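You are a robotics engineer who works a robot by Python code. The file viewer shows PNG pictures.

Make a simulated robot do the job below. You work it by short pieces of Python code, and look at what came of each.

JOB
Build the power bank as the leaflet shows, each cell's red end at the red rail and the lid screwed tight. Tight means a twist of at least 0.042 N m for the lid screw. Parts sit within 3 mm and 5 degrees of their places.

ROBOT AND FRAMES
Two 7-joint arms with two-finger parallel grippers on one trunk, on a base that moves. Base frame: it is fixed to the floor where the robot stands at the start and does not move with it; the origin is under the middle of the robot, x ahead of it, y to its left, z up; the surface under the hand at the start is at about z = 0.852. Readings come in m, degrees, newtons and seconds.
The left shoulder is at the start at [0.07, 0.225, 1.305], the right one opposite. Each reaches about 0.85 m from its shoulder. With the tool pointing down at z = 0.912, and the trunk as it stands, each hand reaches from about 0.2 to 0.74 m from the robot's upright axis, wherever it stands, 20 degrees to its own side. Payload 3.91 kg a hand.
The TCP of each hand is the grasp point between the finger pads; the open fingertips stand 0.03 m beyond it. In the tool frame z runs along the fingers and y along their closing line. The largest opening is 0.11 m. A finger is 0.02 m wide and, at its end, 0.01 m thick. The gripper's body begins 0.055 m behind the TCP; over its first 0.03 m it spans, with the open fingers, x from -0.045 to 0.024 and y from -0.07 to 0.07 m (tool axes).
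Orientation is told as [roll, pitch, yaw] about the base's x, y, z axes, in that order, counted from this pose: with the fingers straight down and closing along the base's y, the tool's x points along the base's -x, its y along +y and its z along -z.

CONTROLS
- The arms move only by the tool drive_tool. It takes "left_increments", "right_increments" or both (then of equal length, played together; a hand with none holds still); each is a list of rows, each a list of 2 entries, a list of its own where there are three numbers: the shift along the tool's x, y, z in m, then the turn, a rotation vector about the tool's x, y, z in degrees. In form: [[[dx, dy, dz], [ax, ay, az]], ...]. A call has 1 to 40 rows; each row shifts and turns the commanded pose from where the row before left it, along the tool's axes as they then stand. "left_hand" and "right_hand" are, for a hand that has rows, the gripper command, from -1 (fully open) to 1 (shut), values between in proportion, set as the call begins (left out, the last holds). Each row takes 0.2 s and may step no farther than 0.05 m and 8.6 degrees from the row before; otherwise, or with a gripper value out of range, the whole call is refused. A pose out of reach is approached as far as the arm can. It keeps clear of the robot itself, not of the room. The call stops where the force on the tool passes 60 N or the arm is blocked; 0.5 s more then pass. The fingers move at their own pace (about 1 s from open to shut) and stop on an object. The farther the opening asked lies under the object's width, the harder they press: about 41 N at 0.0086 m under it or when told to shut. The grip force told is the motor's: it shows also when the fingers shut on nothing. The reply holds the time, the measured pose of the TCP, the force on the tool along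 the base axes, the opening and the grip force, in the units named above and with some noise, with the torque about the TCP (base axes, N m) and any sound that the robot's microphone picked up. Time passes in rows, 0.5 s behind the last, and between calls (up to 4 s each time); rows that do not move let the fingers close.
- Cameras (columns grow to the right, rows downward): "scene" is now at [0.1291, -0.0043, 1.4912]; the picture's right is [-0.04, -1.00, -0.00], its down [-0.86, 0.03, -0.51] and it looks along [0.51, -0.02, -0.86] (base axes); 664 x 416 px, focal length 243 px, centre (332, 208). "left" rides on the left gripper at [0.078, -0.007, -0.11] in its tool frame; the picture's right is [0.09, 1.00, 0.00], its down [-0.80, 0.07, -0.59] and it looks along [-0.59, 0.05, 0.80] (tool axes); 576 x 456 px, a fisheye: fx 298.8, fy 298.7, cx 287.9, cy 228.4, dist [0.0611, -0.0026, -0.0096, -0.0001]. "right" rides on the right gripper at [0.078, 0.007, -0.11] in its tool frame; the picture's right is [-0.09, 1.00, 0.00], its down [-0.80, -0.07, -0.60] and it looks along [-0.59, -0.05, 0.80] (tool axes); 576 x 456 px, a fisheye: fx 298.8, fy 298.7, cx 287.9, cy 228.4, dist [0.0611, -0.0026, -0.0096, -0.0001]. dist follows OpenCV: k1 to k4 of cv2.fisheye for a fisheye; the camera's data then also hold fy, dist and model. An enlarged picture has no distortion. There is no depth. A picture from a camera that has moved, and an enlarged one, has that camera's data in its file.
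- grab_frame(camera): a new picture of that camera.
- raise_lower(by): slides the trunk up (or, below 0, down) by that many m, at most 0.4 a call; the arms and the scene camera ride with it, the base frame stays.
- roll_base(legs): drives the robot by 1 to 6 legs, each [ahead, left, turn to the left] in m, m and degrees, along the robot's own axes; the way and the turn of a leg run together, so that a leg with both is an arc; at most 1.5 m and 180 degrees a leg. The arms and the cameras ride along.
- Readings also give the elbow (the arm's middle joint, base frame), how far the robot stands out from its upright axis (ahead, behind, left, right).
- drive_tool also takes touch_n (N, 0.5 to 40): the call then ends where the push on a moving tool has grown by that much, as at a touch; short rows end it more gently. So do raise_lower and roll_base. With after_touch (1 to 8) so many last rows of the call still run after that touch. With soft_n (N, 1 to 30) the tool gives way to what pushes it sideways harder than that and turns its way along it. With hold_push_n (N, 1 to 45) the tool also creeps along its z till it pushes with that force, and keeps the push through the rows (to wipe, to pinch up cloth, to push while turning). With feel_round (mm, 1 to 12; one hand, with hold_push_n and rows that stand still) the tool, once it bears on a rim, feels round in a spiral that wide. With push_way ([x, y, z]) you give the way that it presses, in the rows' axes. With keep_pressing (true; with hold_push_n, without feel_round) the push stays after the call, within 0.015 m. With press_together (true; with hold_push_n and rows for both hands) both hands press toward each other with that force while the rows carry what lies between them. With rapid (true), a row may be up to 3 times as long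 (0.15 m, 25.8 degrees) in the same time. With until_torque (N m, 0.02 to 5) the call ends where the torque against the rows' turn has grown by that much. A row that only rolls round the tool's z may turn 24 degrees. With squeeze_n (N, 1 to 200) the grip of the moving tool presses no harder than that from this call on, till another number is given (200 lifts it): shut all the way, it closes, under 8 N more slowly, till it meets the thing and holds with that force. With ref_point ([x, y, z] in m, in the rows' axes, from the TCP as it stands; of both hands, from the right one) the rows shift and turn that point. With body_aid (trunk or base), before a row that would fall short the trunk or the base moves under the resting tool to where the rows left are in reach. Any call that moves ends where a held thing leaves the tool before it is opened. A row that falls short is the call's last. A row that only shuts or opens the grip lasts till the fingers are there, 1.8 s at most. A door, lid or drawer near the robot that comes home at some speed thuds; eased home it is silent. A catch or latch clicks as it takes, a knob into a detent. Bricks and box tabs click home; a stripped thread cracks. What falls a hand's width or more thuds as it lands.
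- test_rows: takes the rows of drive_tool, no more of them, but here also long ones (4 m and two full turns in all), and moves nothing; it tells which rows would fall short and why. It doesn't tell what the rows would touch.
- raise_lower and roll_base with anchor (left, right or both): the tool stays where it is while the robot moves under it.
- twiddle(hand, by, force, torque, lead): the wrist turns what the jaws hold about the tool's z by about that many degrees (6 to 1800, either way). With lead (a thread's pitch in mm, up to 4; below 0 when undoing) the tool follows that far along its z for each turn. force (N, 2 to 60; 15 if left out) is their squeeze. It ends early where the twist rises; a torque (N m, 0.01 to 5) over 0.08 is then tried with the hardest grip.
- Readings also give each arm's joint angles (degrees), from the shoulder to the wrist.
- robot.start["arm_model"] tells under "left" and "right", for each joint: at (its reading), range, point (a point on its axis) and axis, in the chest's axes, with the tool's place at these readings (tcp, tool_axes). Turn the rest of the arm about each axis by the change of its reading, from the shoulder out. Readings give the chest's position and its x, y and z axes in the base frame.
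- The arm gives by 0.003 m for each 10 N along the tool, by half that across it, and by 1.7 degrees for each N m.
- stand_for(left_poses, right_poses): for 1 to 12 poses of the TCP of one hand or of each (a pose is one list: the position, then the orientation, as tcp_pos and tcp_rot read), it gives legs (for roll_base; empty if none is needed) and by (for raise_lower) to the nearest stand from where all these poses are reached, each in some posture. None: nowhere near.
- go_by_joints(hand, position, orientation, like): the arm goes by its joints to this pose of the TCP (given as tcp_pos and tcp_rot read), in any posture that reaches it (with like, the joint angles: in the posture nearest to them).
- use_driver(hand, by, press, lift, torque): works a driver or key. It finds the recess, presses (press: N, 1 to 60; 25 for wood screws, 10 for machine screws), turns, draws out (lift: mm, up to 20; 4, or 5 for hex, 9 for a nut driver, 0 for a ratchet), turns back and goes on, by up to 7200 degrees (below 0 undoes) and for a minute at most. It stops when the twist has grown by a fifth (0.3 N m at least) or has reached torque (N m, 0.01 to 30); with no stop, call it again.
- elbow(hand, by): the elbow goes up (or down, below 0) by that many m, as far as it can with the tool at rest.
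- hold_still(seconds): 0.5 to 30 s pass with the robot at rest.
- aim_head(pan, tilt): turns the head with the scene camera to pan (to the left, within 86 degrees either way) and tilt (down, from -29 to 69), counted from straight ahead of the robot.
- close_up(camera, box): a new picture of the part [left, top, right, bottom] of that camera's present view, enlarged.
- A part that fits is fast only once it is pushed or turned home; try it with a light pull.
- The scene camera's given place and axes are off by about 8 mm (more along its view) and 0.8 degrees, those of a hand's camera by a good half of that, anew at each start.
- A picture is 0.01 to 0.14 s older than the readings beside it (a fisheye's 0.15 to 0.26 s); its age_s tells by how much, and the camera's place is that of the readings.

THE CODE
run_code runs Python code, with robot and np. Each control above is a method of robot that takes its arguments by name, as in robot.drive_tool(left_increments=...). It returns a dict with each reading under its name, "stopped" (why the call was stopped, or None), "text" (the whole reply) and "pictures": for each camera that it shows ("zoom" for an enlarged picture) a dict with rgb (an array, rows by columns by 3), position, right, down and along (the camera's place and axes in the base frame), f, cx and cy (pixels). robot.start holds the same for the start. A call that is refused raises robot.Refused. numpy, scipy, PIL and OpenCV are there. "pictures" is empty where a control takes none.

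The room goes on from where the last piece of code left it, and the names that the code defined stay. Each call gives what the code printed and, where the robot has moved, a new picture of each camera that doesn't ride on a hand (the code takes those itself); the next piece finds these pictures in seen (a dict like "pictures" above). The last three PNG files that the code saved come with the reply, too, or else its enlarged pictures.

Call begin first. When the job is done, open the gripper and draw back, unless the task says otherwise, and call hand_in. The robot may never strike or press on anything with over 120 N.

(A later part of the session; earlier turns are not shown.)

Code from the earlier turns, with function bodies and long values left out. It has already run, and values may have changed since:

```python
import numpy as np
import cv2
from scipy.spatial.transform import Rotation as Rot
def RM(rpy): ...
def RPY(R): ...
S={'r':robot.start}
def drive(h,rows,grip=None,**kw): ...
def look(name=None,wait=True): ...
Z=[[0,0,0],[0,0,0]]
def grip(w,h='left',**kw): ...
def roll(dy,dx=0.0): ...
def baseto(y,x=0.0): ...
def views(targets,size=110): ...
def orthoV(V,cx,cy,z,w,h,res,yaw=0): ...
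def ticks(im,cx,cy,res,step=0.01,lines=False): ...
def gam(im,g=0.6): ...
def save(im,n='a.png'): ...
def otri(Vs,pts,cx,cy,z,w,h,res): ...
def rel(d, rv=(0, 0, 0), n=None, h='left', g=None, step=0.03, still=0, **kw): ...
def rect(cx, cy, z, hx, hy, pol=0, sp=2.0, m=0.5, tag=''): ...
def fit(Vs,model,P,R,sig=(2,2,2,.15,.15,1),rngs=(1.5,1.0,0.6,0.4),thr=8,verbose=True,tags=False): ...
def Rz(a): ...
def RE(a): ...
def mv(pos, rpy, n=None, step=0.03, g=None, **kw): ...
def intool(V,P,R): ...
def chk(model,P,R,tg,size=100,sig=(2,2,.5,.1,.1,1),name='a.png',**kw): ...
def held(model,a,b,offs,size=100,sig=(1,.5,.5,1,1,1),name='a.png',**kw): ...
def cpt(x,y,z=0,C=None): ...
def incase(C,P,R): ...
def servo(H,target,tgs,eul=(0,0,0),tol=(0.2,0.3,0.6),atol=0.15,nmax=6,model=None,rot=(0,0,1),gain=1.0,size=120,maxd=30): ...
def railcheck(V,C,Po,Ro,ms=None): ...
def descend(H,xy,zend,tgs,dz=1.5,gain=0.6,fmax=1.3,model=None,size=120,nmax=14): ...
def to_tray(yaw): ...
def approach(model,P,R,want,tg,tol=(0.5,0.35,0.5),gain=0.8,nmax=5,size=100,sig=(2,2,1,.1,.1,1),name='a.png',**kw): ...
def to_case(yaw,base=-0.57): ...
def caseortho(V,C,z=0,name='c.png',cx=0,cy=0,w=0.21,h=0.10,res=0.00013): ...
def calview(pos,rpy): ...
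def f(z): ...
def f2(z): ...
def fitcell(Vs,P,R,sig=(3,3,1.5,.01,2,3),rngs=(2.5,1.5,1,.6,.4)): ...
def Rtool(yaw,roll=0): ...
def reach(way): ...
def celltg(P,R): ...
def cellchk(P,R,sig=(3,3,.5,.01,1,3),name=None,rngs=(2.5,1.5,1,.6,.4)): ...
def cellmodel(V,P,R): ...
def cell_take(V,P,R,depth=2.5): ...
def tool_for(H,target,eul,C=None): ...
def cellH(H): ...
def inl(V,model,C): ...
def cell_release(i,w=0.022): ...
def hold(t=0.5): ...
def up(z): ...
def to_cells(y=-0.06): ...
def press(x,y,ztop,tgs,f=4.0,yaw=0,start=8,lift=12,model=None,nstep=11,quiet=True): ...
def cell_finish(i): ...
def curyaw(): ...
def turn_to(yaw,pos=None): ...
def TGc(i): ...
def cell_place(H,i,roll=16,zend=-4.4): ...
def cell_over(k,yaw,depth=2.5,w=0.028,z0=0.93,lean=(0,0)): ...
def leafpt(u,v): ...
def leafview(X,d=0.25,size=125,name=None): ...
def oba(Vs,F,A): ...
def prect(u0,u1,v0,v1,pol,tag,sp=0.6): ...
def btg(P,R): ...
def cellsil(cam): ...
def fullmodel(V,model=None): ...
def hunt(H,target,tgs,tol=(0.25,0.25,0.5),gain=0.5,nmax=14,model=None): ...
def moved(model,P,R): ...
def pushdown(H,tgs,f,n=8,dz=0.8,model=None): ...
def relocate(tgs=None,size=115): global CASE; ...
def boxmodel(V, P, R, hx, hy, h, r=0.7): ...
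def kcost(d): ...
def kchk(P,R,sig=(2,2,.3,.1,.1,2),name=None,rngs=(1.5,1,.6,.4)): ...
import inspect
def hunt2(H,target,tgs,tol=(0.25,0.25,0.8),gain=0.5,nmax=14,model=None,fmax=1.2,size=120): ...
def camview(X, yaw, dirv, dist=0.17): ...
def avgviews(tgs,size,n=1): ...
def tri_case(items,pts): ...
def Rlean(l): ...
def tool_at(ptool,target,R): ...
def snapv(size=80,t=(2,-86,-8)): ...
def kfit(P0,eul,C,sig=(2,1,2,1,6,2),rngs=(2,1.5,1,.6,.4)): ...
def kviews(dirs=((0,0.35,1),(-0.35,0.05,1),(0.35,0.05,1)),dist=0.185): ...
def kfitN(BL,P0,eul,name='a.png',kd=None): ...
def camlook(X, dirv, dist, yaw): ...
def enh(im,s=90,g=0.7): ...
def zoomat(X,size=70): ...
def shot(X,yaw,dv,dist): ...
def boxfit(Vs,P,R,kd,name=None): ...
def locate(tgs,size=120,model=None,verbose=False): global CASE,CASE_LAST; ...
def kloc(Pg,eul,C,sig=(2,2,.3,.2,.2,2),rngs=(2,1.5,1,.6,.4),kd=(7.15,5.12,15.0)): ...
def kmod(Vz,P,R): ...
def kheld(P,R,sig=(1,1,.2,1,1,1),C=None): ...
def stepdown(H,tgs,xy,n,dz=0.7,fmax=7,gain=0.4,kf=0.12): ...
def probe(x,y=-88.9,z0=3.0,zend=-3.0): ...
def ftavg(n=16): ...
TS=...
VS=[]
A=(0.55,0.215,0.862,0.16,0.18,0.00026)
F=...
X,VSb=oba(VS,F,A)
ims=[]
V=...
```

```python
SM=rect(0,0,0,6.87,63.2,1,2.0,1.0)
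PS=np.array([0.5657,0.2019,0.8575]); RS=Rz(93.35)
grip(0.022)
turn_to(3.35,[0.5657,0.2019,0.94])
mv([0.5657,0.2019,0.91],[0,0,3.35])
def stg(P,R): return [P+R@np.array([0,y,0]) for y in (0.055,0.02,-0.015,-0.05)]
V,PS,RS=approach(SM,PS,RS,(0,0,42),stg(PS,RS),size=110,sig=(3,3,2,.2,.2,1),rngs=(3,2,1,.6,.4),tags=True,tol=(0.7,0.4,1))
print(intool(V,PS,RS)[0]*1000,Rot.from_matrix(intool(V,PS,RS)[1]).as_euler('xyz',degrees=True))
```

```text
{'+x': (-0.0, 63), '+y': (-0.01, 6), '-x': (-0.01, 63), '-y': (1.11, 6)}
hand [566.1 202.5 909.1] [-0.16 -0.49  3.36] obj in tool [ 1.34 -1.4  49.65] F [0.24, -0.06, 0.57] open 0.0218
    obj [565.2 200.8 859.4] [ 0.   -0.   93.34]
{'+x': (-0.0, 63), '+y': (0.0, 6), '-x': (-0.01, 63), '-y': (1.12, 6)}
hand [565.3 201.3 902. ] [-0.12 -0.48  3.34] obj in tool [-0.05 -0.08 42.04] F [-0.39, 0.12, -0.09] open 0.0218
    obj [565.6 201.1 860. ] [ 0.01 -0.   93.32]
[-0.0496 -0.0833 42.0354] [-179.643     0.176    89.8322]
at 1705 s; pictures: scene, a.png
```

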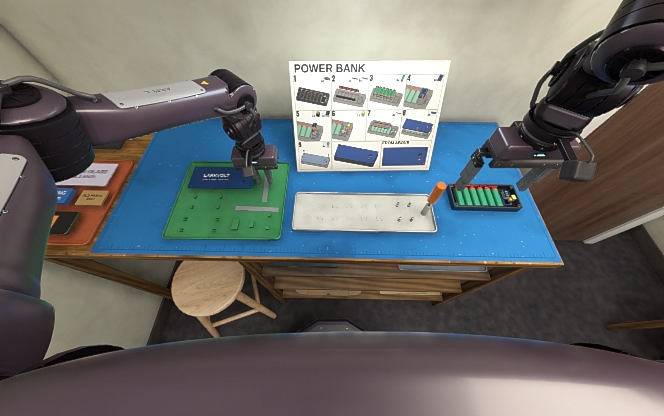

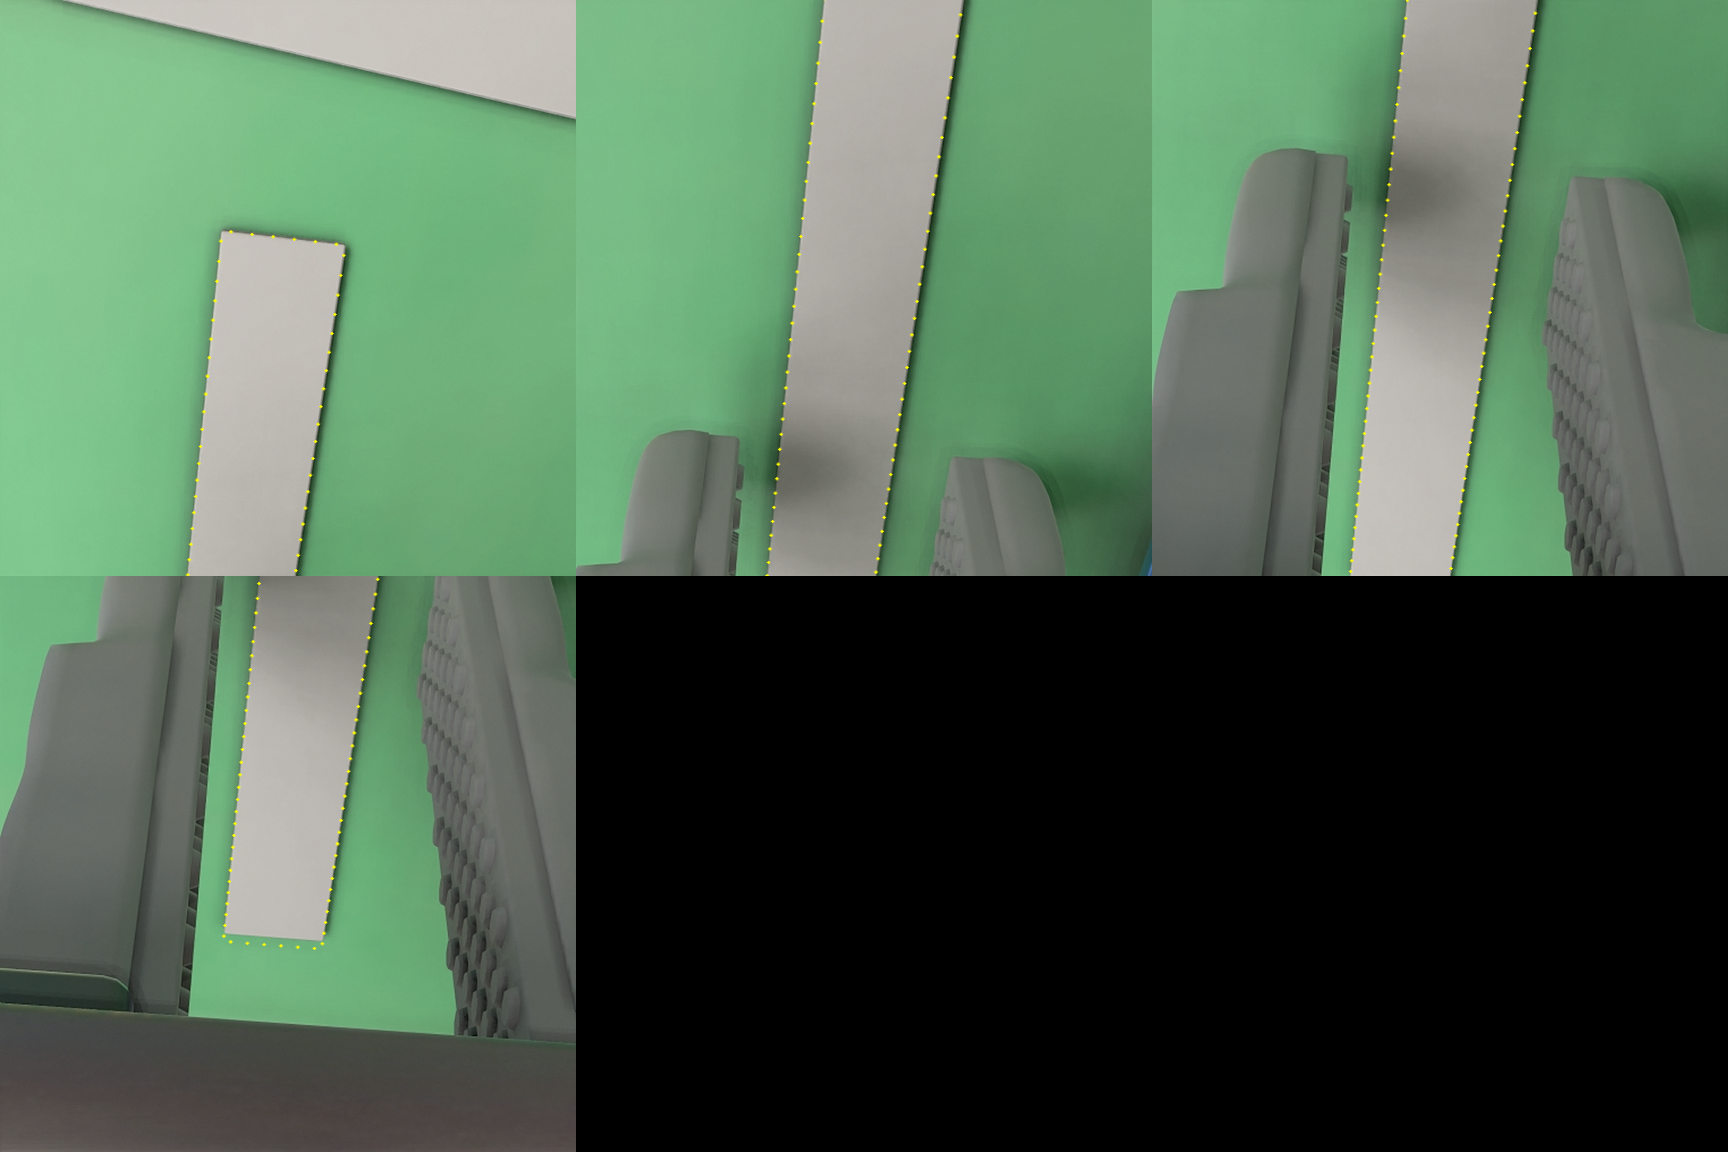

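```python
rel([0,0,-0.009],n=3)
r=rel([0,0,-0.009],n=12,touch_n=1.3); hold(1.0); print(S['r']['left_tcp_pos'],S['r']['left_mean force'])
for i in range(4):
    F=S['r']['left_mean force'][2]
    if 0.7<F<3.0: break
    rel([0,0,-0.0005 if F<=0.7 else 0.0005]); hold(1.0); print(S['r']['left_tcp_pos'],S['r']['left_mean force'])
p=look(); PS=np.r_[PS[:2],(p['P']+p['Rt']@[0,0,0.0285])[2]]
V,PS,RS=chk(SM,PS,RS,stg(PS,RS),110,(3,3,.1,.2,.2,1),None,rngs=(2,1.5,1,.6,.4),tags=True)
drive('left',[Z],1.0,squeeze_n=10); hold(0.5); print(S['r']['left_opening'],S['r']['left_mean force'])
V,PS,RS=chk(SM,PS,RS,stg(PS,RS),110,(3,3,.1,.2,.2,1),None,rngs=(2,1.5,1,.6,.4),tags=True); HS=intool(V,PS,RS)
rel([0,0,0.004],n=4); rel([0,0,0.02],n=4)
V,P1,R1=held(SM,*HS,[(0,y,0) for y in (0.055,0,-0.05)],110,(1,1,.3,1,1,1),tags=True); print(Rot.from_matrix(R1).as_euler('xyz',degrees=True))
```

```text
STOPPED: stopped in row 10 (left hand): the force on the tool changed by as much as was asked; the commanded pose now lies on the row's line, as far along as the tool got
[0.5657, 0.2009, 0.8864] [-0.24, 0.08, 0.34]
[0.566, 0.2008, 0.8869] [-0.18, 0.4, 0.11]
[0.5652, 0.2015, 0.8858] [0.11, 0.06, -0.1]
[0.5653, 0.2016, 0.8859] [-0.13, -0.1, -0.12]
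[0.565, 0.2013, 0.8857] [1.42, 0.5, 1.54]
fit [566.24 200.95 857.57] [-0.03 -0.02 93.41] inliers 118 / 138 med 0.116
{'+x': (-0.12, 63), '+y': (-0.02, 6), '-x': (-0.11, 63), '-y': (-0.26, 6)}
hand [565.  200.8 886. ] [-0.02 -0.54  3.41] obj in tool [-1.08  0.12 28.48] F [1.24, 0.5, 1.67] open 0.0218
0.0134 [0.17, -0.02, 2.5]
fit [565.17 199.78 857.57] [-0.01 -0.02 93.56] inliers 67 / 138 med 0.043
{'+x': (-0.01, 61), '+y': (-0.0, 6), '-x': (-0.22, 29), '-y': (0.19, 6)}
hand [564.1 199.7 885.6] [ 0.05 -0.23  3.22] obj in tool [-1.02  0.05 28.07] F [0.63, -0.56, 2.28] open 0.0134
fit [565.38 201.38 880.58] [ 0.25 -0.2  93.69] inliers 95 / 138 med 0.061
{'+x': (-0.05, 63), '+y': (0.0, 6), '-x': (-0.1, 27), '-y': (-0.01, 6)}
hand [564.4 201.4 908.5] [ 0.11 -0.26  3.26] obj in tool [-0.93 -0.07 27.89] F [0.16, -0.3, 0.15] open 0.0134
[ 0.2481 -0.2029 93.6888]
at 1722 s; pictures: scene, a.png
```

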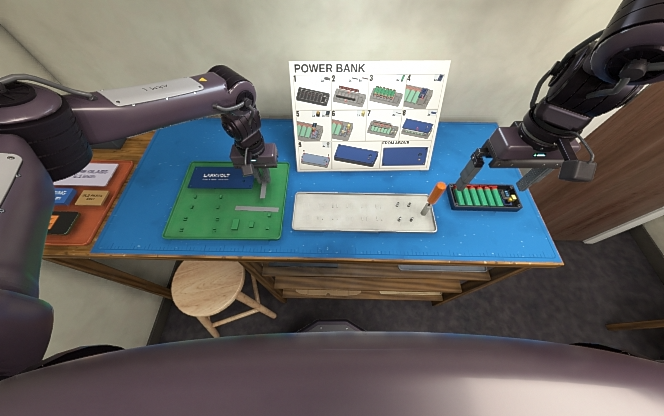

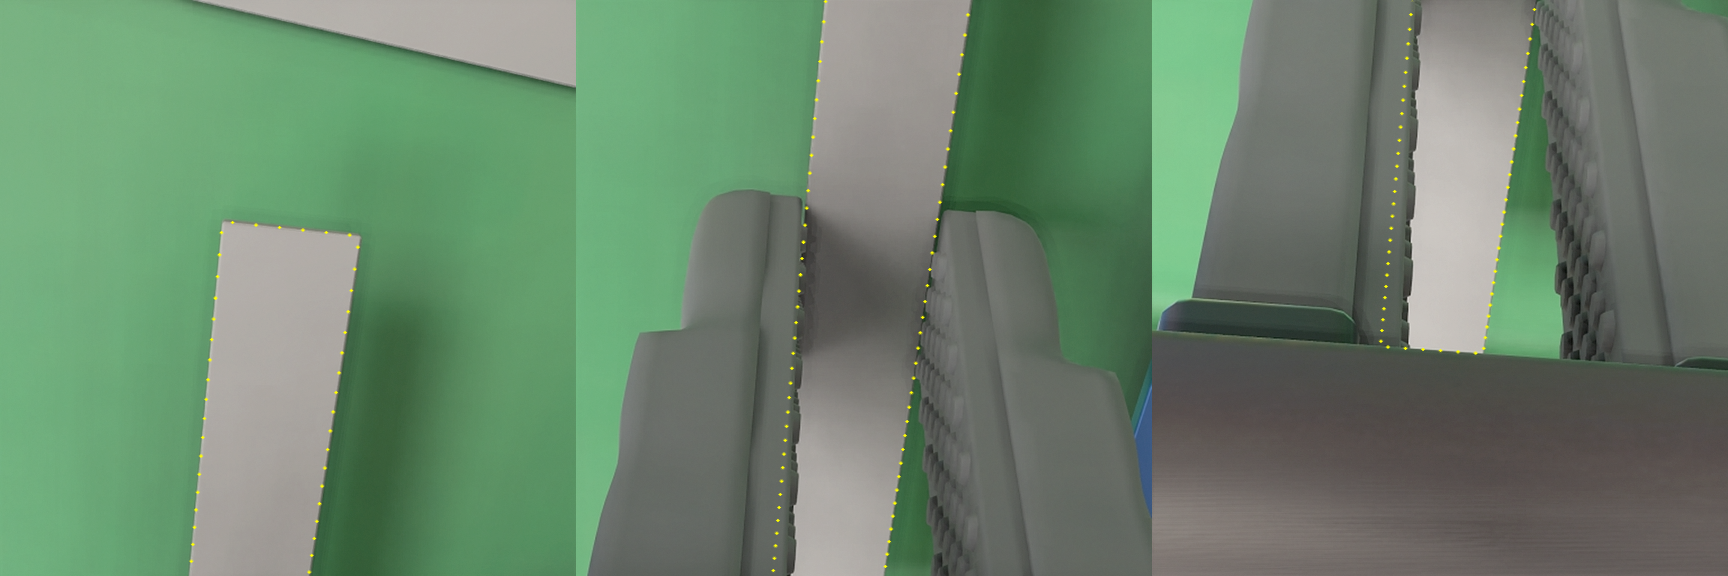

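```python
HS=(np.array([-0.00105,0.0,0.0284]),intool(V,P1,R1)[1])
to_case(-90,-0.57)
P,R=tool_for(HS,(17,14.7,45),(0,0,0)); print(P,RPY(R)); mv([P[0],P[1],1.08],R); mv(P,R); hold(1.0)
TGs=[(-25,72,-3),(25,72,-3),(-25,25,-3),(25,25,-3),(-25,-25,-3),(25,-25,-3),(-20,-72,-5)]
V,C=relocate(TGs,120); V,C=locate(TGs,verbose=True)
save(V[0]['rgb'],'a.png'); caseortho(V,C,0,'b.png')
```

```text
base [-0.0004, -0.5735, 0.8] None
[ 0.5443 -0.4317  0.9478] [  0.0315  -0.5152 -90.7148]
relocate [281, 281, 281, 281, 280, 280, 280, 278] [ 528.54 -448.93  874.59] [-0.05 -0.12 -0.3 ]
case [ 528.56 -448.96  874.45] [-0.07  0.02 -0.26] inliers 272 [272, 269, 269, 162, 271, 268, 186, 229, 179, 184]
at 1735 s; pictures: scene, a.png, b.png
```

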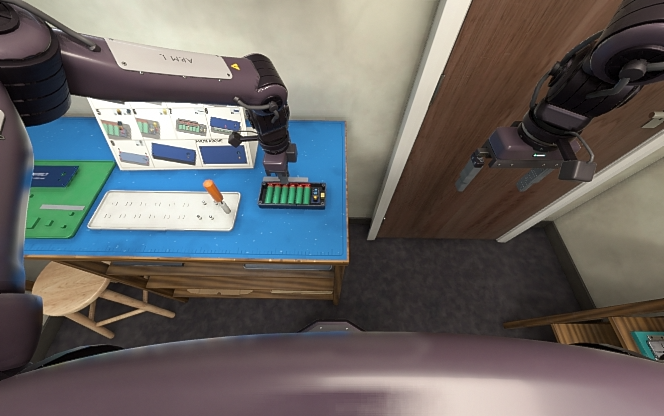

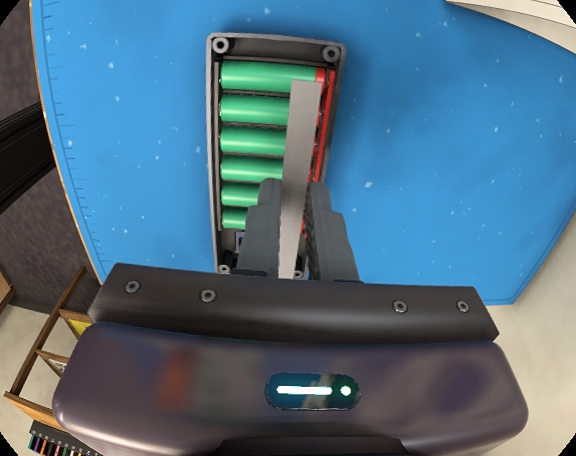

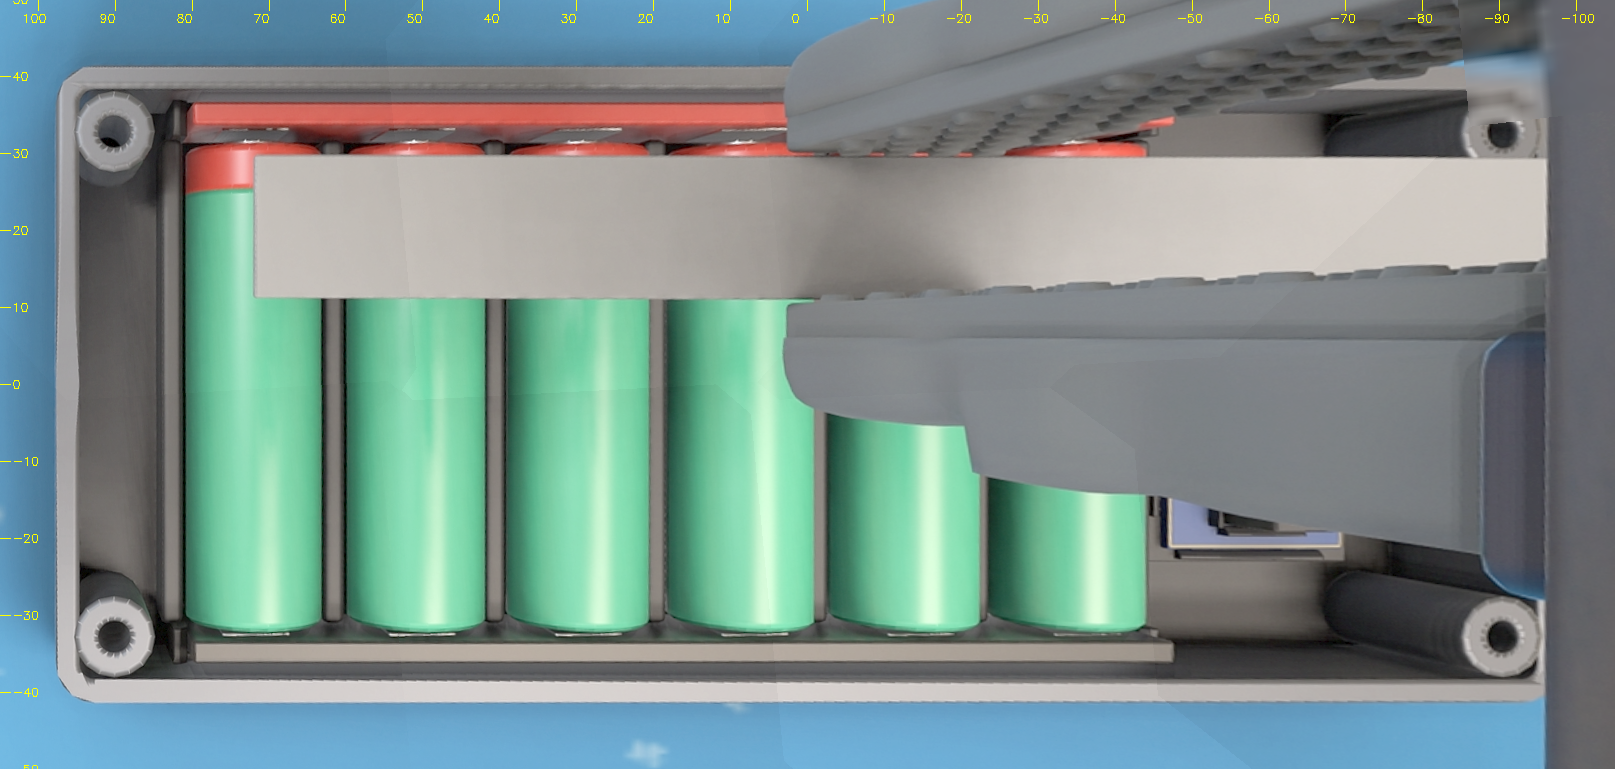

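```python
TGs=[(-25,72,-3),(25,72,-3),(-25,25,-3),(25,35,-3),(-25,-25,-3),(-25,-75,-3)]
V,C,Po,Ro=servo(HS,(17,14.7,14),TGs,rot=(1,1,1),gain=0.9,atol=0.3,nmax=3,tol=(0.6,0.6,2),maxd=40)
Vh,P1,R1=held(SM,*HS,[(0,y,0) for y in (0.055,0,-0.05)],110,(1,1,.3,1,1,1),name=None,tags=True); print(incase(C,P1,R1))
V,C,Po,Ro=descend(HS,(17,14.7),1.5,TGs,dz=2.5,gain=0.5,fmax=1.1,nmax=8)
V,C,Po,Ro=descend(HS,(17,14.7),-1.5,TGs,dz=0.8,gain=0.4,fmax=1.1,nmax=8)
caseortho(V,C,-0.7,'b.png')
```

```text
0 obj [17.   15.22 46.13] [-0.11 -0.09 -0.03] case dev [ 0.  -0.  -0.1] F [0.11, -0.34, 0.06]
1 obj [18.14 13.95 17.06] [-0.14 -0.04 -0.03] case dev [-0.8  0.4 -0. ] F [0.2, -0.33, -0.02]
2 obj [16.99 15.17 13.49] [-0.17 -0.09 -0.05] case dev [ 0.6 -0.6  0.4] F [0.2, -0.14, 0.35]
fit [ 546.13 -434.55  888.5 ] [-0.47 -0.17 -0.3 ] inliers 81 / 138 med 0.066
{'+x': (-0.05, 63), '+y': (-0.01, 6), '-x': (-0.08, 29), '-y': (-0.02, 6)}
hand [ 546.2 -433.3  916.8] [ -0.02  -0.68 -90.72] obj in tool [-0.99 -0.02 28.33] F [0.12, -0.19, 0.14] open 0.0134
(array([17.07, 15.23, 13.61]), array([-0.46, -0.19, -0.06]))
0 obj [17.05 15.14 13.54] [-0.17 -0.09 -0.03] case dev [ 0.3 -0.4  0.3] F [-0.1, 0.03, 0.13]
1 obj [17.16 15.23 11.57] [-0.16 -0.1  -0.03] case dev [ 0.4  0.2 -0.5] F [-0.06, 0.15, 0.14]
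2 obj [16.54 14.28  8.9 ] [-0.15 -0.03 -0.04] case dev [-0.4 -0.3  0.4] F [0.02, 0.01, -0.41]
3 obj [17.05 14.61  5.45] [-0.18 -0.1  -0.02] case dev [-0.6  0.5  0. ] F [-0.1, 0.12, -0.14]
4 obj [17.49 14.91  2.7 ] [-0.12 -0.07 -0.01] case dev [-0.1  0.4  0.6] F [0.05, 0.23, 0.3]
5 obj [17.56 14.97  2.89] [-0.14 -0.08 -0.04] case dev [-0.1  0.2  0.4] F [-0.19, -0.19, 0.01]
6 obj [17.9  14.79  1.63] [-0.19 -0.06 -0.03] case dev [-0.1  0.3 -0.6] F [-0.22, -0.29, -0.19]
0 obj [17.93 14.77  1.67] [-0.18 -0.06 -0.03] case dev [-0.5 -0.1 -0.3] F [-0.05, 0.17, -0.32]
1 obj [16.65 13.89  0.59] [-0.27 -0.11 -0.02] case dev [ 0.1  0.  -0.2] F [0.13, 0.07, 0.16]
2 obj [15.8  15.02 -0.17] [-0.18 -0.1  -0.06] case dev [ 0.  -0.1  0.3] F [-0.06, -0.07, -0.24]
3 obj [17.03 14.18 -0.49] [-0.12 -0.1  -0.04] case dev [ 0.1 -0.1  0. ] F [-0.23, 0.21, 2.97]
at 1751 s; pictures: scene, b.png
```

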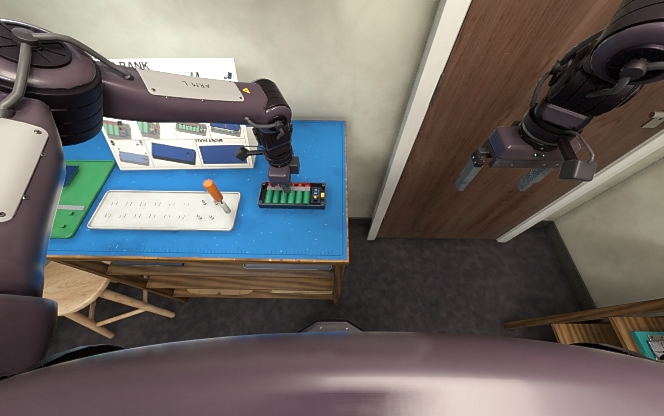

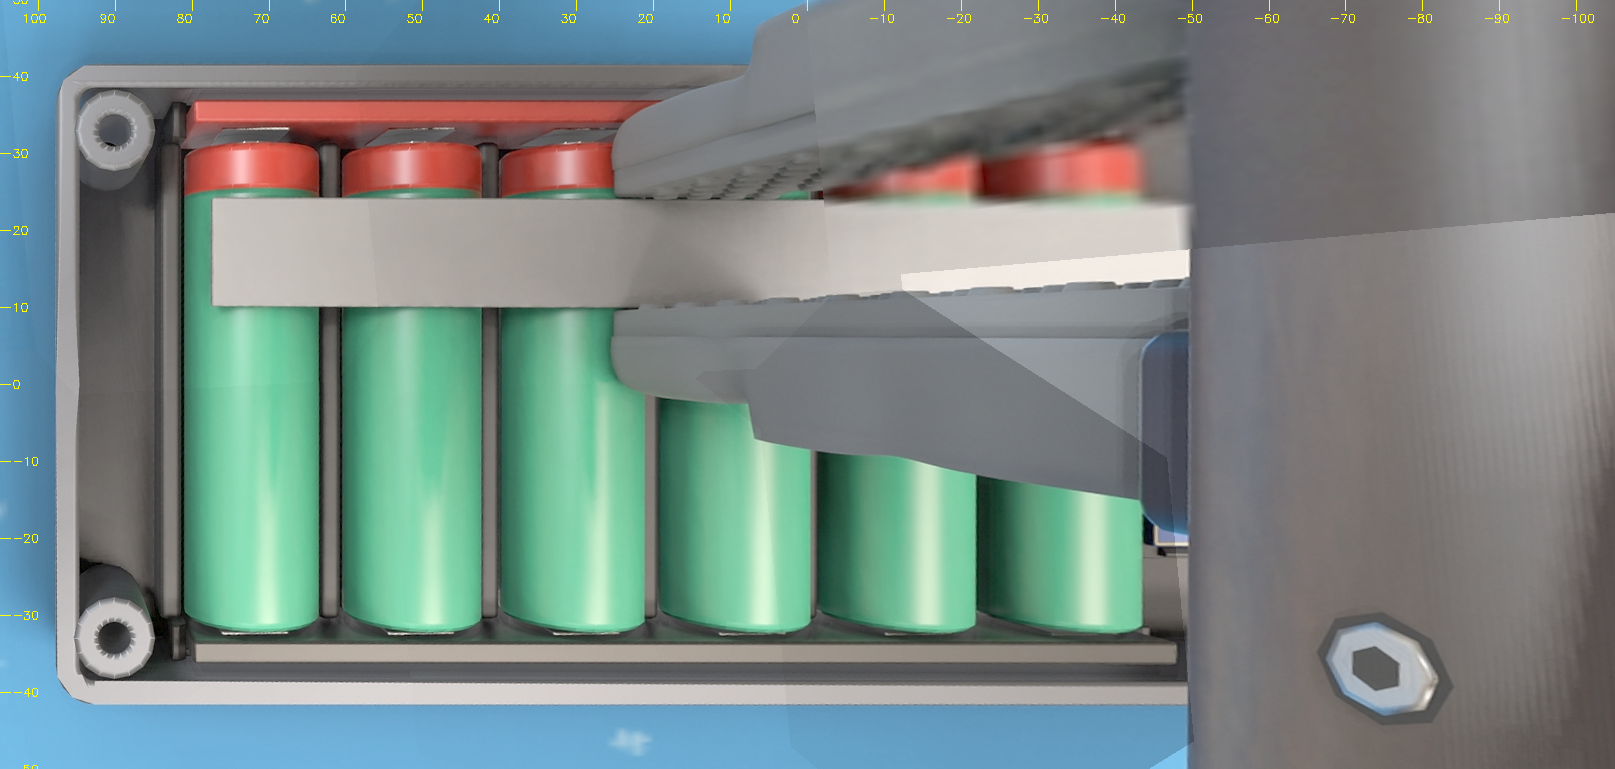

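```python
rel([0,0,0.0005]); grip(0.019); hold(0.5); rel([0,0,0.012],n=4); grip(0.04); rel([0,0,0.02],n=2)
def sfit(x,C,V=None,name=None):
    P,R=fit([V],SM,cpt(x,14.7,-0.6,C),C[1],sig=(2,2,.3,.2,.2,1),rngs=(2,1.5,1,.6,.4),tags=True,verbose=False); print('strip',incase(C,P,R)); return P,R
V,C=locate(TGs+[(20,-25,-3)]); sfit(17,C,V)
drive('left',[Z],1.0,squeeze_n=10); print(S['r']['left_opening'])
a=press(17,14.7,-0.6,TGs,f=7,yaw=-90,nstep=12)
grip(0.05); rel([0,0,0.02],n=2); V,C=locate(TGs+[(20,-25,-3)]); sfit(17,C,V); caseortho(V,C,-0.7,'b.png')
```

```text
{'+x': (-0.13, 63), '+y': (-0.04, 6), '-x': (-0.09, 63), '-y': (-0.15, 6)}
strip (array([16.56, 13.72, -0.39]), array([-0.08, -0.01, -0.07]))
0.0
0 obj [16.46 12.9   8.52] [ -0.05  -0.06 -90.  ] case dev [ 0.5 -0.1 -0.2] F [0.09, 0.19, -0.03]
1 obj [16.77 14.06  6.94] [ -0.04  -0.05 -90.02] case dev [-0.   0.   0.5] F [-0.02, -0.14, 0.04]
2 obj [16.15 15.16  4.26] [ -0.08  -0.02 -89.99] case dev [ 0.  -0.2  0.4] F [0.11, 0.55, -0.14]
3 obj [17.34 15.29  3.26] [ -0.07   0.03 -90.01] case dev [0.1 0.2 0.2] F [-0.01, -0.05, 0.24]
[(907.7, 0.17), (906.0, -0.25), (905.6, 0.11), (904.0, 1.51), (904.0, 2.4), (904.0, 4.11), (903.9, 6.27), (903.9, 8.43)]
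pressed at [18.14 14.72 -0.41] F [-1.76, 0.36, 8.21]
{'+x': (-0.12, 63), '+y': (-0.02, 6), '-x': (-0.08, 63), '-y': (-0.06, 6)}
strip (array([16.78, 13.4 , -0.39]), array([-0.07, -0.01, -0.1 ]))
at 1774 s; pictures: scene, b.png
```

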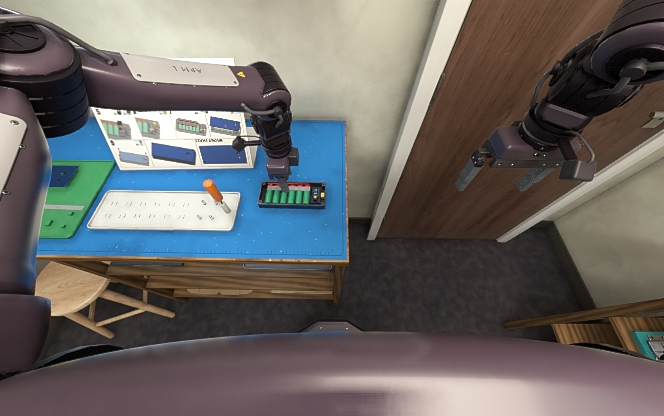

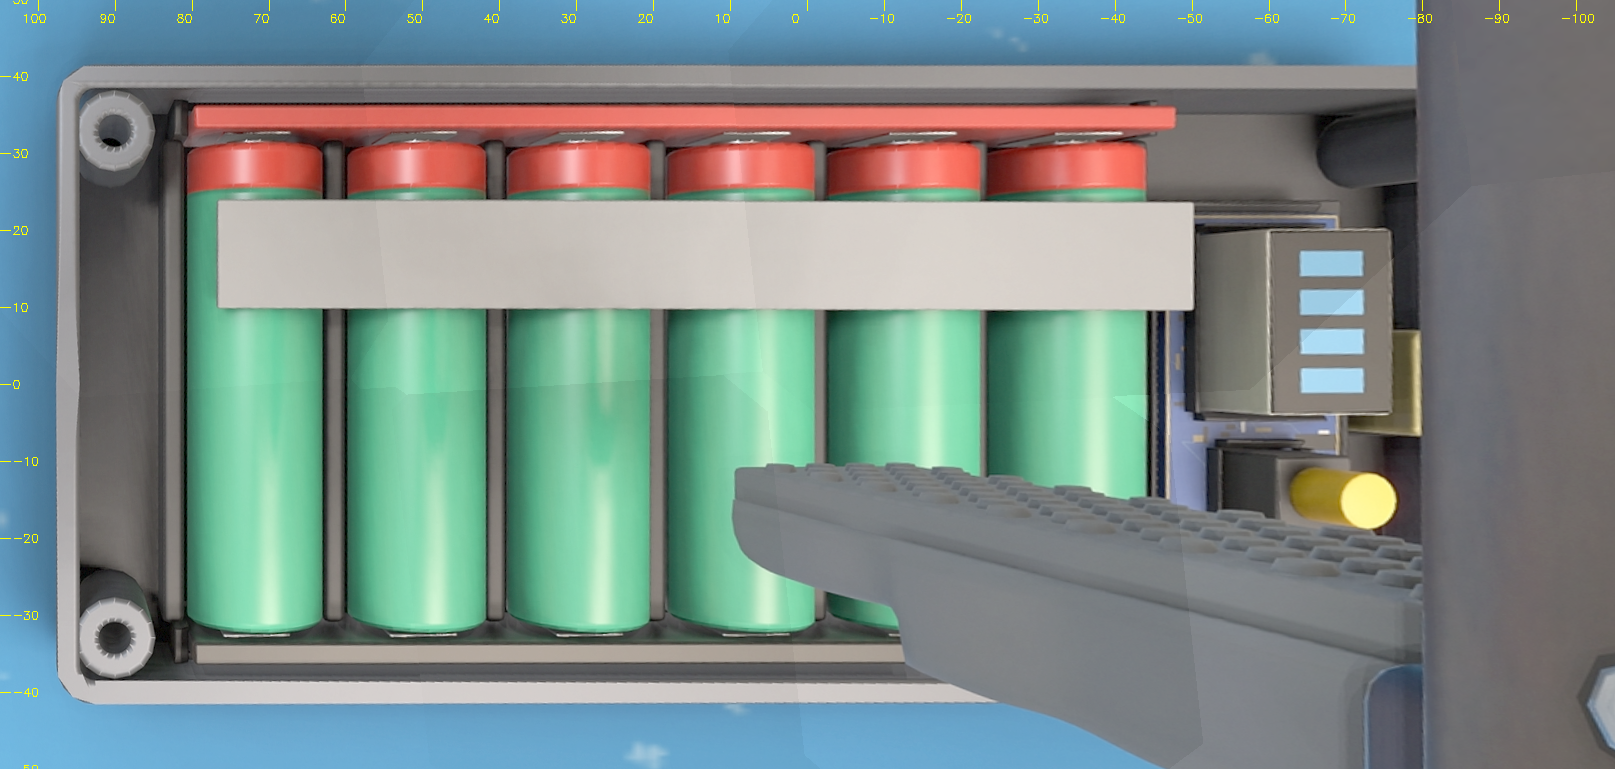

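```python
HS0=(np.array([0,0,0.0285]),RM([0,0,-90]).T)
def touchdown(lo=0.7,hi=3.0,n=6,dz=0.0005):
    for i in range(n):
        hold(0.7); F=S['r']['left_mean force'][2]
        if lo<F<hi: return F
        rel([0,0,-dz if F<=lo else dz])
    hold(0.7); return S['r']['left_mean force'][2]
def strip_now(x,tg):
    V,C=locate(tg); P,R=fit([V],SM,cpt(x,14.2,-0.45,C),C[1],sig=(2,2,.1,.2,.2,1),rngs=(2,1.5,1,.6,.4),verbose=False); a,e=incase(C,P,R); print('strip',a,e); return V,C,P,R,a
def shift_strip(x,y,tg):
    grip(0.02); V,C,P,R,a=strip_now(x,tg)
    P_,R_=tool_for(HS0,(a[0],a[1],8),(0,0,0)); mv(P_,R_)
    descend(HS0,a[:2],1.0,tg,dz=2.5,gain=0.5,fmax=1.1,nmax=8); print('touch',touchdown())
    drive('left',[Z],1.0,squeeze_n=10); hold(0.5); print(S['r']['left_opening'])
    V,C,P,R,a=strip_now(x,tg); H=intool(V,P,R)
    rel([0,0,0.002],n=2)
    hunt2(H,(x,y,0.6),tg,tol=(0.35,0.35,0.9),gain=0.5,nmax=12)
    for k in range(3):
        V,C,Po,Ro=descend(H,(x,y),-1.5,tg,dz=0.6,gain=0.35,fmax=0.9,nmax=8); a=incase(C,Po,Ro)[0]
        if np.hypot(a[0]-x,a[1]-y)<0.6: break
        rel([0,0,0.0015]); hunt2(H,(x,y,0.4),tg,tol=(0.35,0.35,0.9),gain=0.5,nmax=8)
    grip(0.019); hold(0.5); rel([0,0,0.012],n=4); grip(0.04); rel([0,0,0.02],n=2)
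    return strip_now(x,tg)[4]
TG7=TGs+[(20,-25,-3)]
shift_strip(16.8,14.8,TG7)
```

```text
strip [16.73 13.39 -0.43] [-0.07 -0.01 -0.07]
0 obj [16.06 12.26  8.09] [0.11 0.02 0.12] case dev [ 0.3 -0.1 -0.2] F [-0.12, -0.04, 0.35]
1 obj [16.43 12.5   5.46] [0.09 0.04 0.09] case dev [ 0.1 -0.4 -0.2] F [-0.06, 0.07, 0.08]
2 obj [17.22 14.15  2.93] [0.09 0.04 0.1 ] case dev [ 0.3 -0.  -0.7] F [-0.13, -0.22, -0.08]
3 obj [17.33 14.15  1.01] [0.19 0.03 0.05] case dev [-0.4 -0.1 -0.3] F [-0.03, 0.17, -0.08]
touch 0.51
0.0133
strip [16.53 13.4  -0.44] [ 0.01 -0.    0.38]
0 [17.17 12.4   1.67] [ 0.03 -0.16  0.42] [-0.03  0.14 -0.26]
1 [17.18 14.44  0.86] [ 0.06 -0.09  0.4 ] [-0.09 -0.06 -0.14]
2 [17.21 14.49  0.9 ] [ 0.04 -0.09  0.39] [-0.39 -0.24 -0.3 ]
3 [16.38 14.55  1.3 ] [-0.02 -0.16  0.4 ] [-0.39  0.1   0.  ]
4 [16.42 14.62  1.26] [-0.03 -0.12  0.39] [ 0.17  0.08 -0.16]
5 [16.62 14.75  0.37] [ 0.05 -0.09  0.43] [ 0.01  0.12 -0.03]
0 obj [16.6 14.7  0.4] [ 0.02 -0.09  0.41] case dev [-0.   0.4  0.2] F [-0.22, -0.23, -0.11]
1 obj [16.82 14.96 -0.22] [ 0.02 -0.15  0.42] case dev [ 0.4 -0.   0.1] F [-0.4, 0.42, 0.32]
2 obj [17.01 14.38 -0.41] [ 0.02 -0.17  0.46] case dev [-0.  -0.1  0.1] F [-0.31, 0.68, 1.6]
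strip [16.42 14.48 -0.43] [-0.07 -0.01  0.5 ]
at 1804 s; pictures: scene, 7596_zoom.png, 7597_zoom.png, 7598_zoom.png
```

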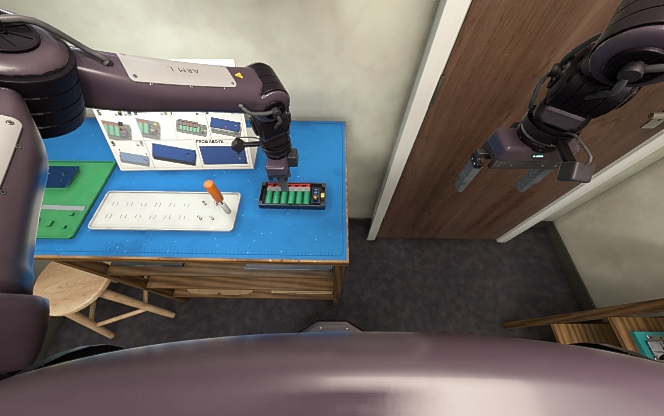

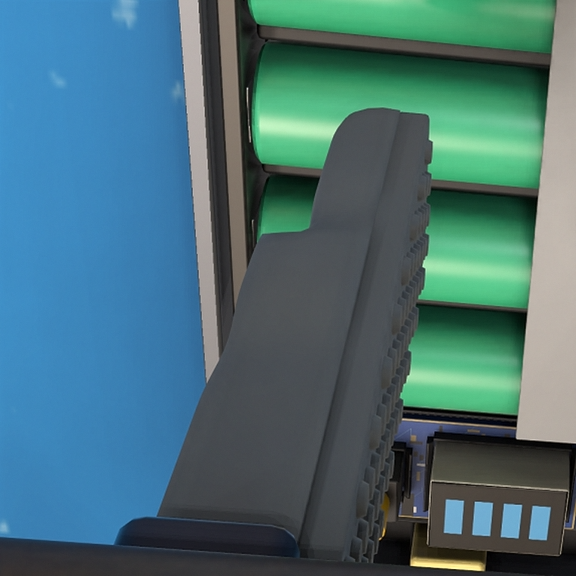

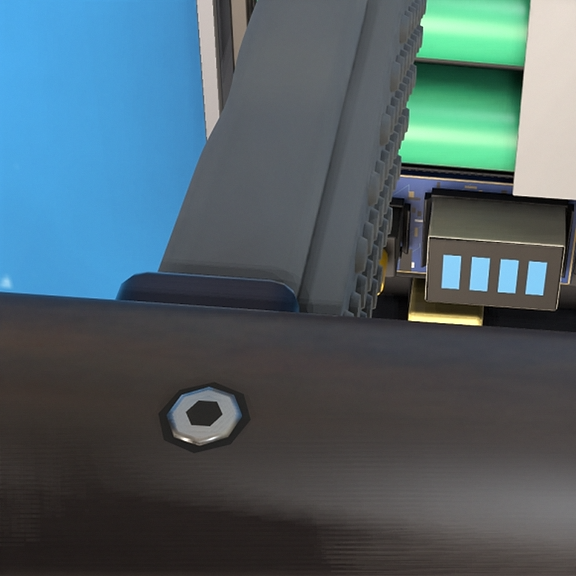

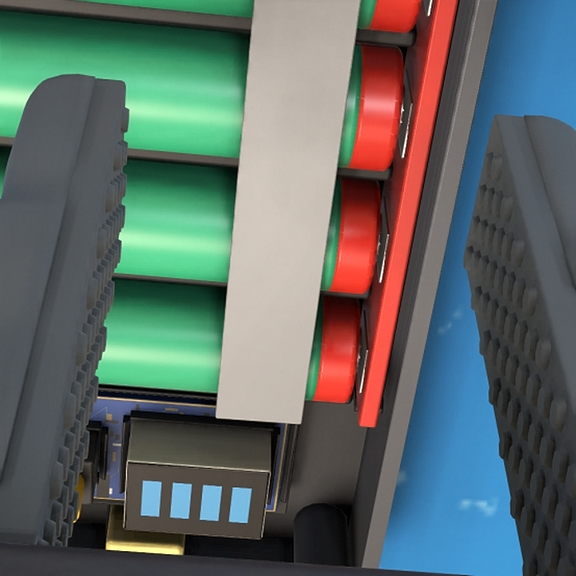

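```python
drive('left',[Z],1.0,squeeze_n=10)
a=press(16.5,14.7,-0.5,TGs,f=11,yaw=-90,nstep=14)
grip(0.04); rel([0,0,0.02],n=2); strip_now(16.6,TG7)
to_tray(-90); grip(0.022)
PS=np.array([0.4800,0.2155,0.8575]); RS=Rz(-1.53)
mv([PS[0],PS[1],0.96],[0,0,-91.5]); mv([PS[0],PS[1],0.91],[0,0,-91.5])
SM=rect(0,0,0,6.98,63.3,1,2.0,1.0)
V,PS,RS=approach(SM,PS,RS,(0,0,42),stg(PS,RS),size=110,sig=(5,5,.5,.2,.2,1),rngs=(5,3,2,1,.6,.4),tags=True,tol=(0.7,0.4,1))
print(intool(V,PS,RS)[0]*1000,Rot.from_matrix(intool(V,PS,RS)[1]).as_euler('xyz',degrees=True))
```

```text
0 obj [16.46 15.48  7.75] [ -0.07  -0.14 -90.44] case dev [ 0.5 -0.  -0.2] F [-0.25, 0.32, 0.08]
1 obj [17.09 14.9   5.85] [ -0.    -0.17 -90.43] case dev [ 0.2 -0.4 -0. ] F [0.47, -0.16, 0.16]
2 obj [16.26 13.95  4.2 ] [ -0.04  -0.15 -90.43] case dev [-0.2  0.3  0.9] F [-0.26, 0.4, 0.27]
3 obj [17.54 14.09  3.33] [ -0.01  -0.12 -90.45] case dev [-0.1  0.  -0.3] F [-0.23, 0.12, -0.23]
[(906.4, 0.28), (905.8, -0.07), (905.9, 0.0), (904.5, 2.56), (904.5, 4.38), (904.4, 6.76), (904.4, 9.25), (904.3, 10.68), (904.3, 13.1)]
pressed at [17.43 14.78 -0.52] F [-2.52, 1.05, 13.69]
strip [16.92 14.13 -0.43] [-0.08 -0.01  0.49]
base [0.0031, 0.0116, 0.0] None
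{'+x': (0.04, 63), '+y': (-0.01, 6), '-x': (0.04, 63), '-y': (-0.01, 6)}
hand [482.  213.9 907.1] [ -0.07  -0.29 -91.69] obj in tool [ 0.6  -1.65 49.83] F [0.12, 0.01, 0.13] open 0.0219
    obj [480.3 214.4 857.3] [-0.02  0.01 -1.47]
{'+x': (-0.0, 63), '+y': (-0.01, 6), '-x': (-0.0, 63), '-y': (-0.66, 6)}
hand [480.2 214.2 901.4] [ -0.05  -0.28 -91.66] obj in tool [ 1.4   0.28 43.91] F [0.12, -0.12, 0.03] open 0.0219
    obj [480.5 215.5 857.5] [ 0.01 -0.   -1.42]
{'+x': (0.03, 63), '+y': (-0.04, 6), '-x': (0.01, 63), '-y': (-0.27, 6)}
hand [480.8 214.9 899.5] [ -0.09  -0.25 -91.67] obj in tool [ 0.27 -0.79 41.92] F [0.1, -0.43, 0.01] open 0.0219
    obj [479.9 215.2 857.6] [-0.03  0.   -1.43]
{'+x': (0.03, 63), '+y': (-0.04, 6), '-x': (0.0, 63), '-y': (-0.23, 6)}
hand [480.9 214.9 899.6] [ -0.09  -0.25 -91.66] obj in tool [ 0.18 -0.83 41.99] F [-0.13, 0.6, -0.27] open 0.0219
    obj [480.  215.1 857.6] [-0.04  0.   -1.44]
{'+x': (0.02, 63), '+y': (-0.01, 6), '-x': (0.03, 63), '-y': (-0.51, 6)}
hand [480.8 214.  900.1] [ -0.    -0.29 -91.68] obj in tool [ 0.65  0.02 42.72] F [-0.07, -0.16, 0.4] open 0.0219
    obj [480.8 214.5 857.4] [ 0.02  0.   -1.45]
[ 0.6522  0.0193 42.7158] [-179.8257    0.0536   89.5856]
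at 1839 s; pictures: scene, a.png
```

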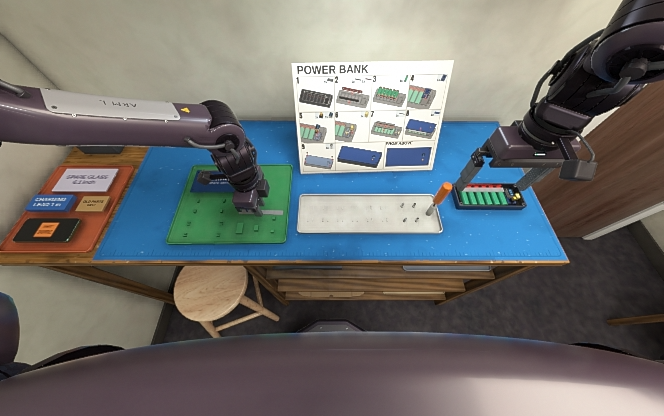

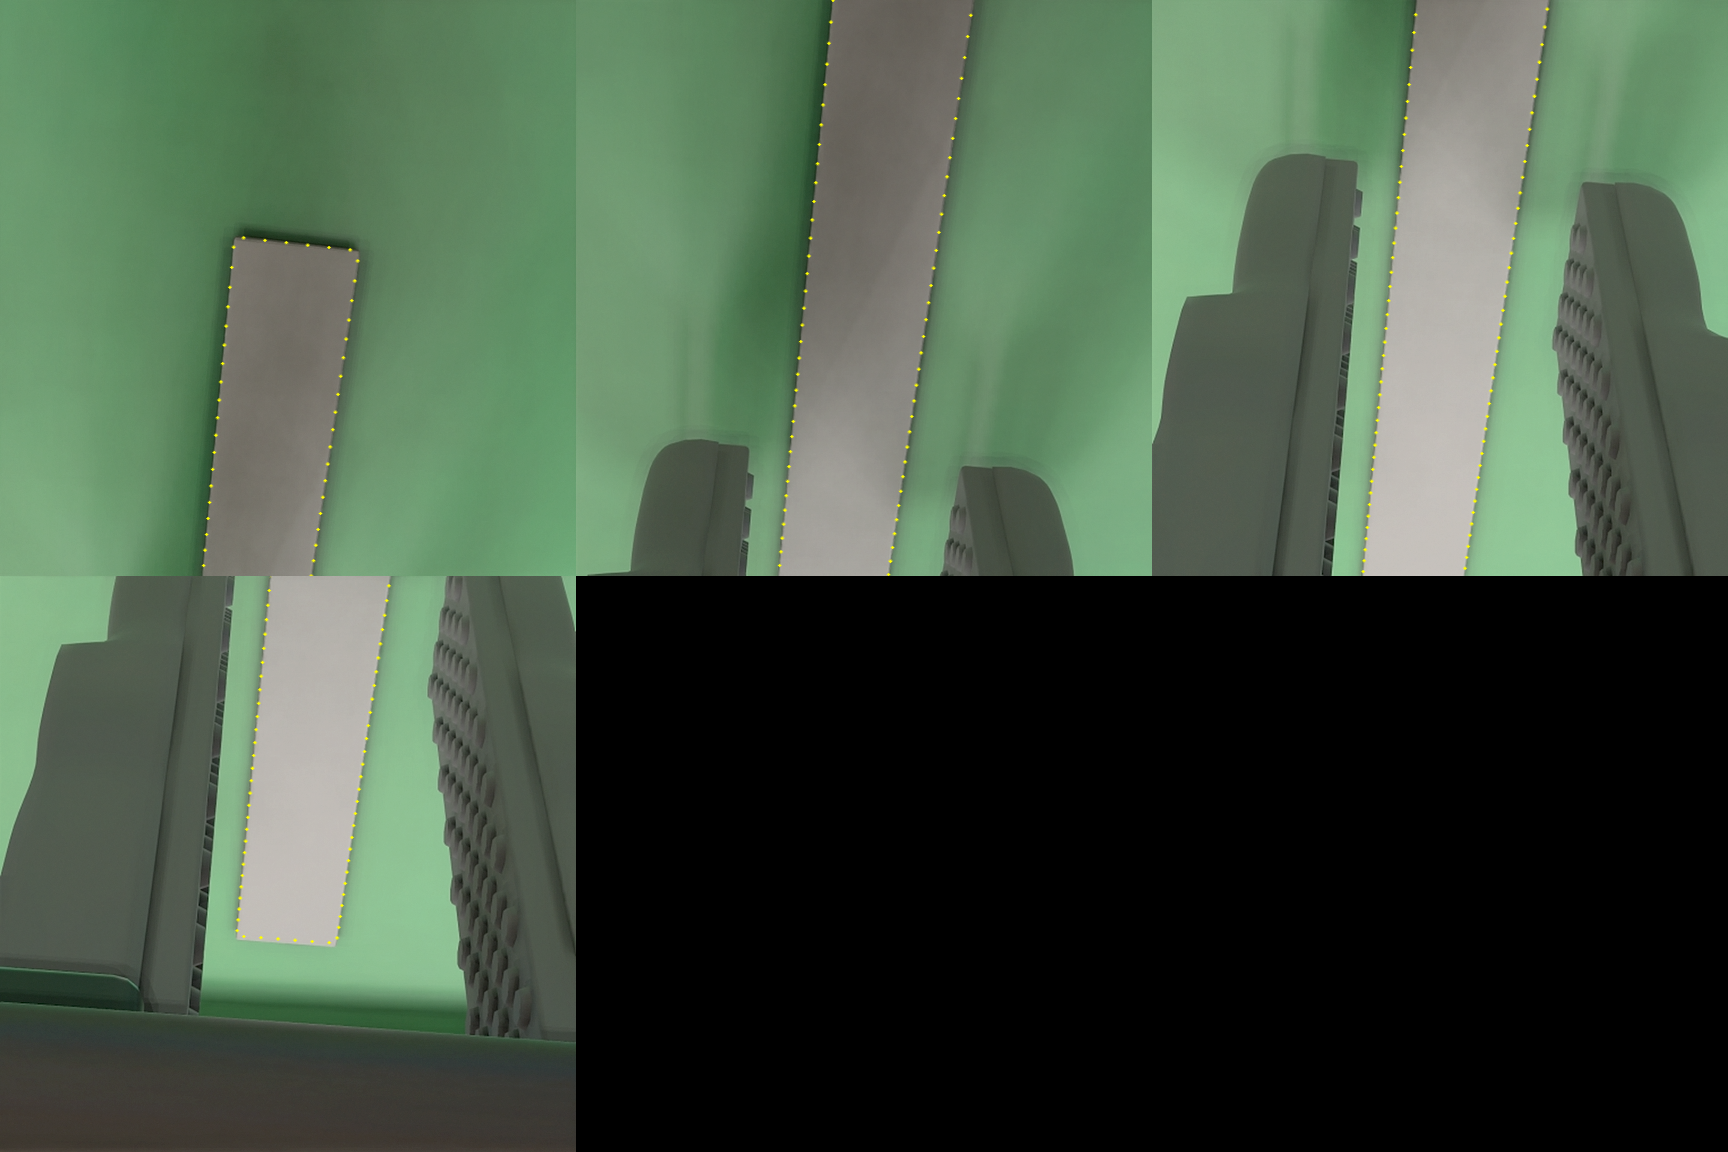

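```python
rel([0,0,-0.009],n=3)
r=rel([0,0,-0.009],n=12,touch_n=1.3); print('touch',touchdown(),S['r']['left_tcp_pos'])
drive('left',[Z],1.0,squeeze_n=10); hold(0.5); print(S['r']['left_opening'],S['r']['left_mean force'])
p=look(); PS=np.r_[PS[:2],(p['P']+p['Rt']@[0,0,0.0284])[2]]
V,PS,RS=chk(SM,PS,RS,stg(PS,RS),110,(3,3,.1,.2,.2,1),None,rngs=(2,1.5,1,.6,.4),tags=True); HS=intool(V,PS,RS)
rel([0,0,0.004],n=4); rel([0,0,0.02],n=4)
V,P1,R1=held(SM,*HS,[(0,y,0) for y in (0.055,0,-0.05)],110,(1,1,.2,1,1,1),tags=True); print(Rot.from_matrix(R1).as_euler('xyz',degrees=True)); HS=intool(V,P1,R1)
ims=[]
for box in ([362,108,442,146],[296,138,376,176],[366,138,446,176]):
    ims.append(robot.close_up(camera='scene',box=box)['pictures']['zoom']['rgb'])
save(np.vstack([cv2.resize(i,None,fx=1.5,fy=1.5,interpolation=cv2.INTER_CUBIC) for i in ims]),'b.png')
```

```text
STOPPED: stopped in row 8 (left hand): the force on the tool changed by as much as was asked; the commanded pose now lies on the row's line, as far along as the tool got
touch 0.83 [0.4803, 0.2177, 0.8874]
0.0133 [0.22, 0.83, 2.3]
fit [481.42 215.96 858.77] [ 0.04 -0.   -1.45] inliers 93 / 138 med 0.042
{'+x': (-0.04, 63), '+y': (-0.01, 6), '-x': (-0.03, 29), '-y': (-0.31, 5)}
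hand [481.6 216.5 887.2] [ -0.1   -0.18 -91.71] obj in tool [-0.55 -0.04 28.4 ] F [0.12, 1.47, 2.04] open 0.0133
fit [480.14 214.64 881.83] [-0.47  0.05 -1.46] inliers 77 / 138 med 0.036
{'+x': (-0.0, 56), '+y': (-0.0, 5), '-x': (-0.01, 24), '-y': (-0.02, 6)}
hand [480.4 215.2 910.4] [ -0.19  -0.18 -91.75] obj in tool [-0.59 -0.07 28.58] F [0.51, 0.13, -0.07] open 0.0133
[-0.4735  0.053  -1.4592]
at 1849 s; pictures: scene, a.png, b.png
```

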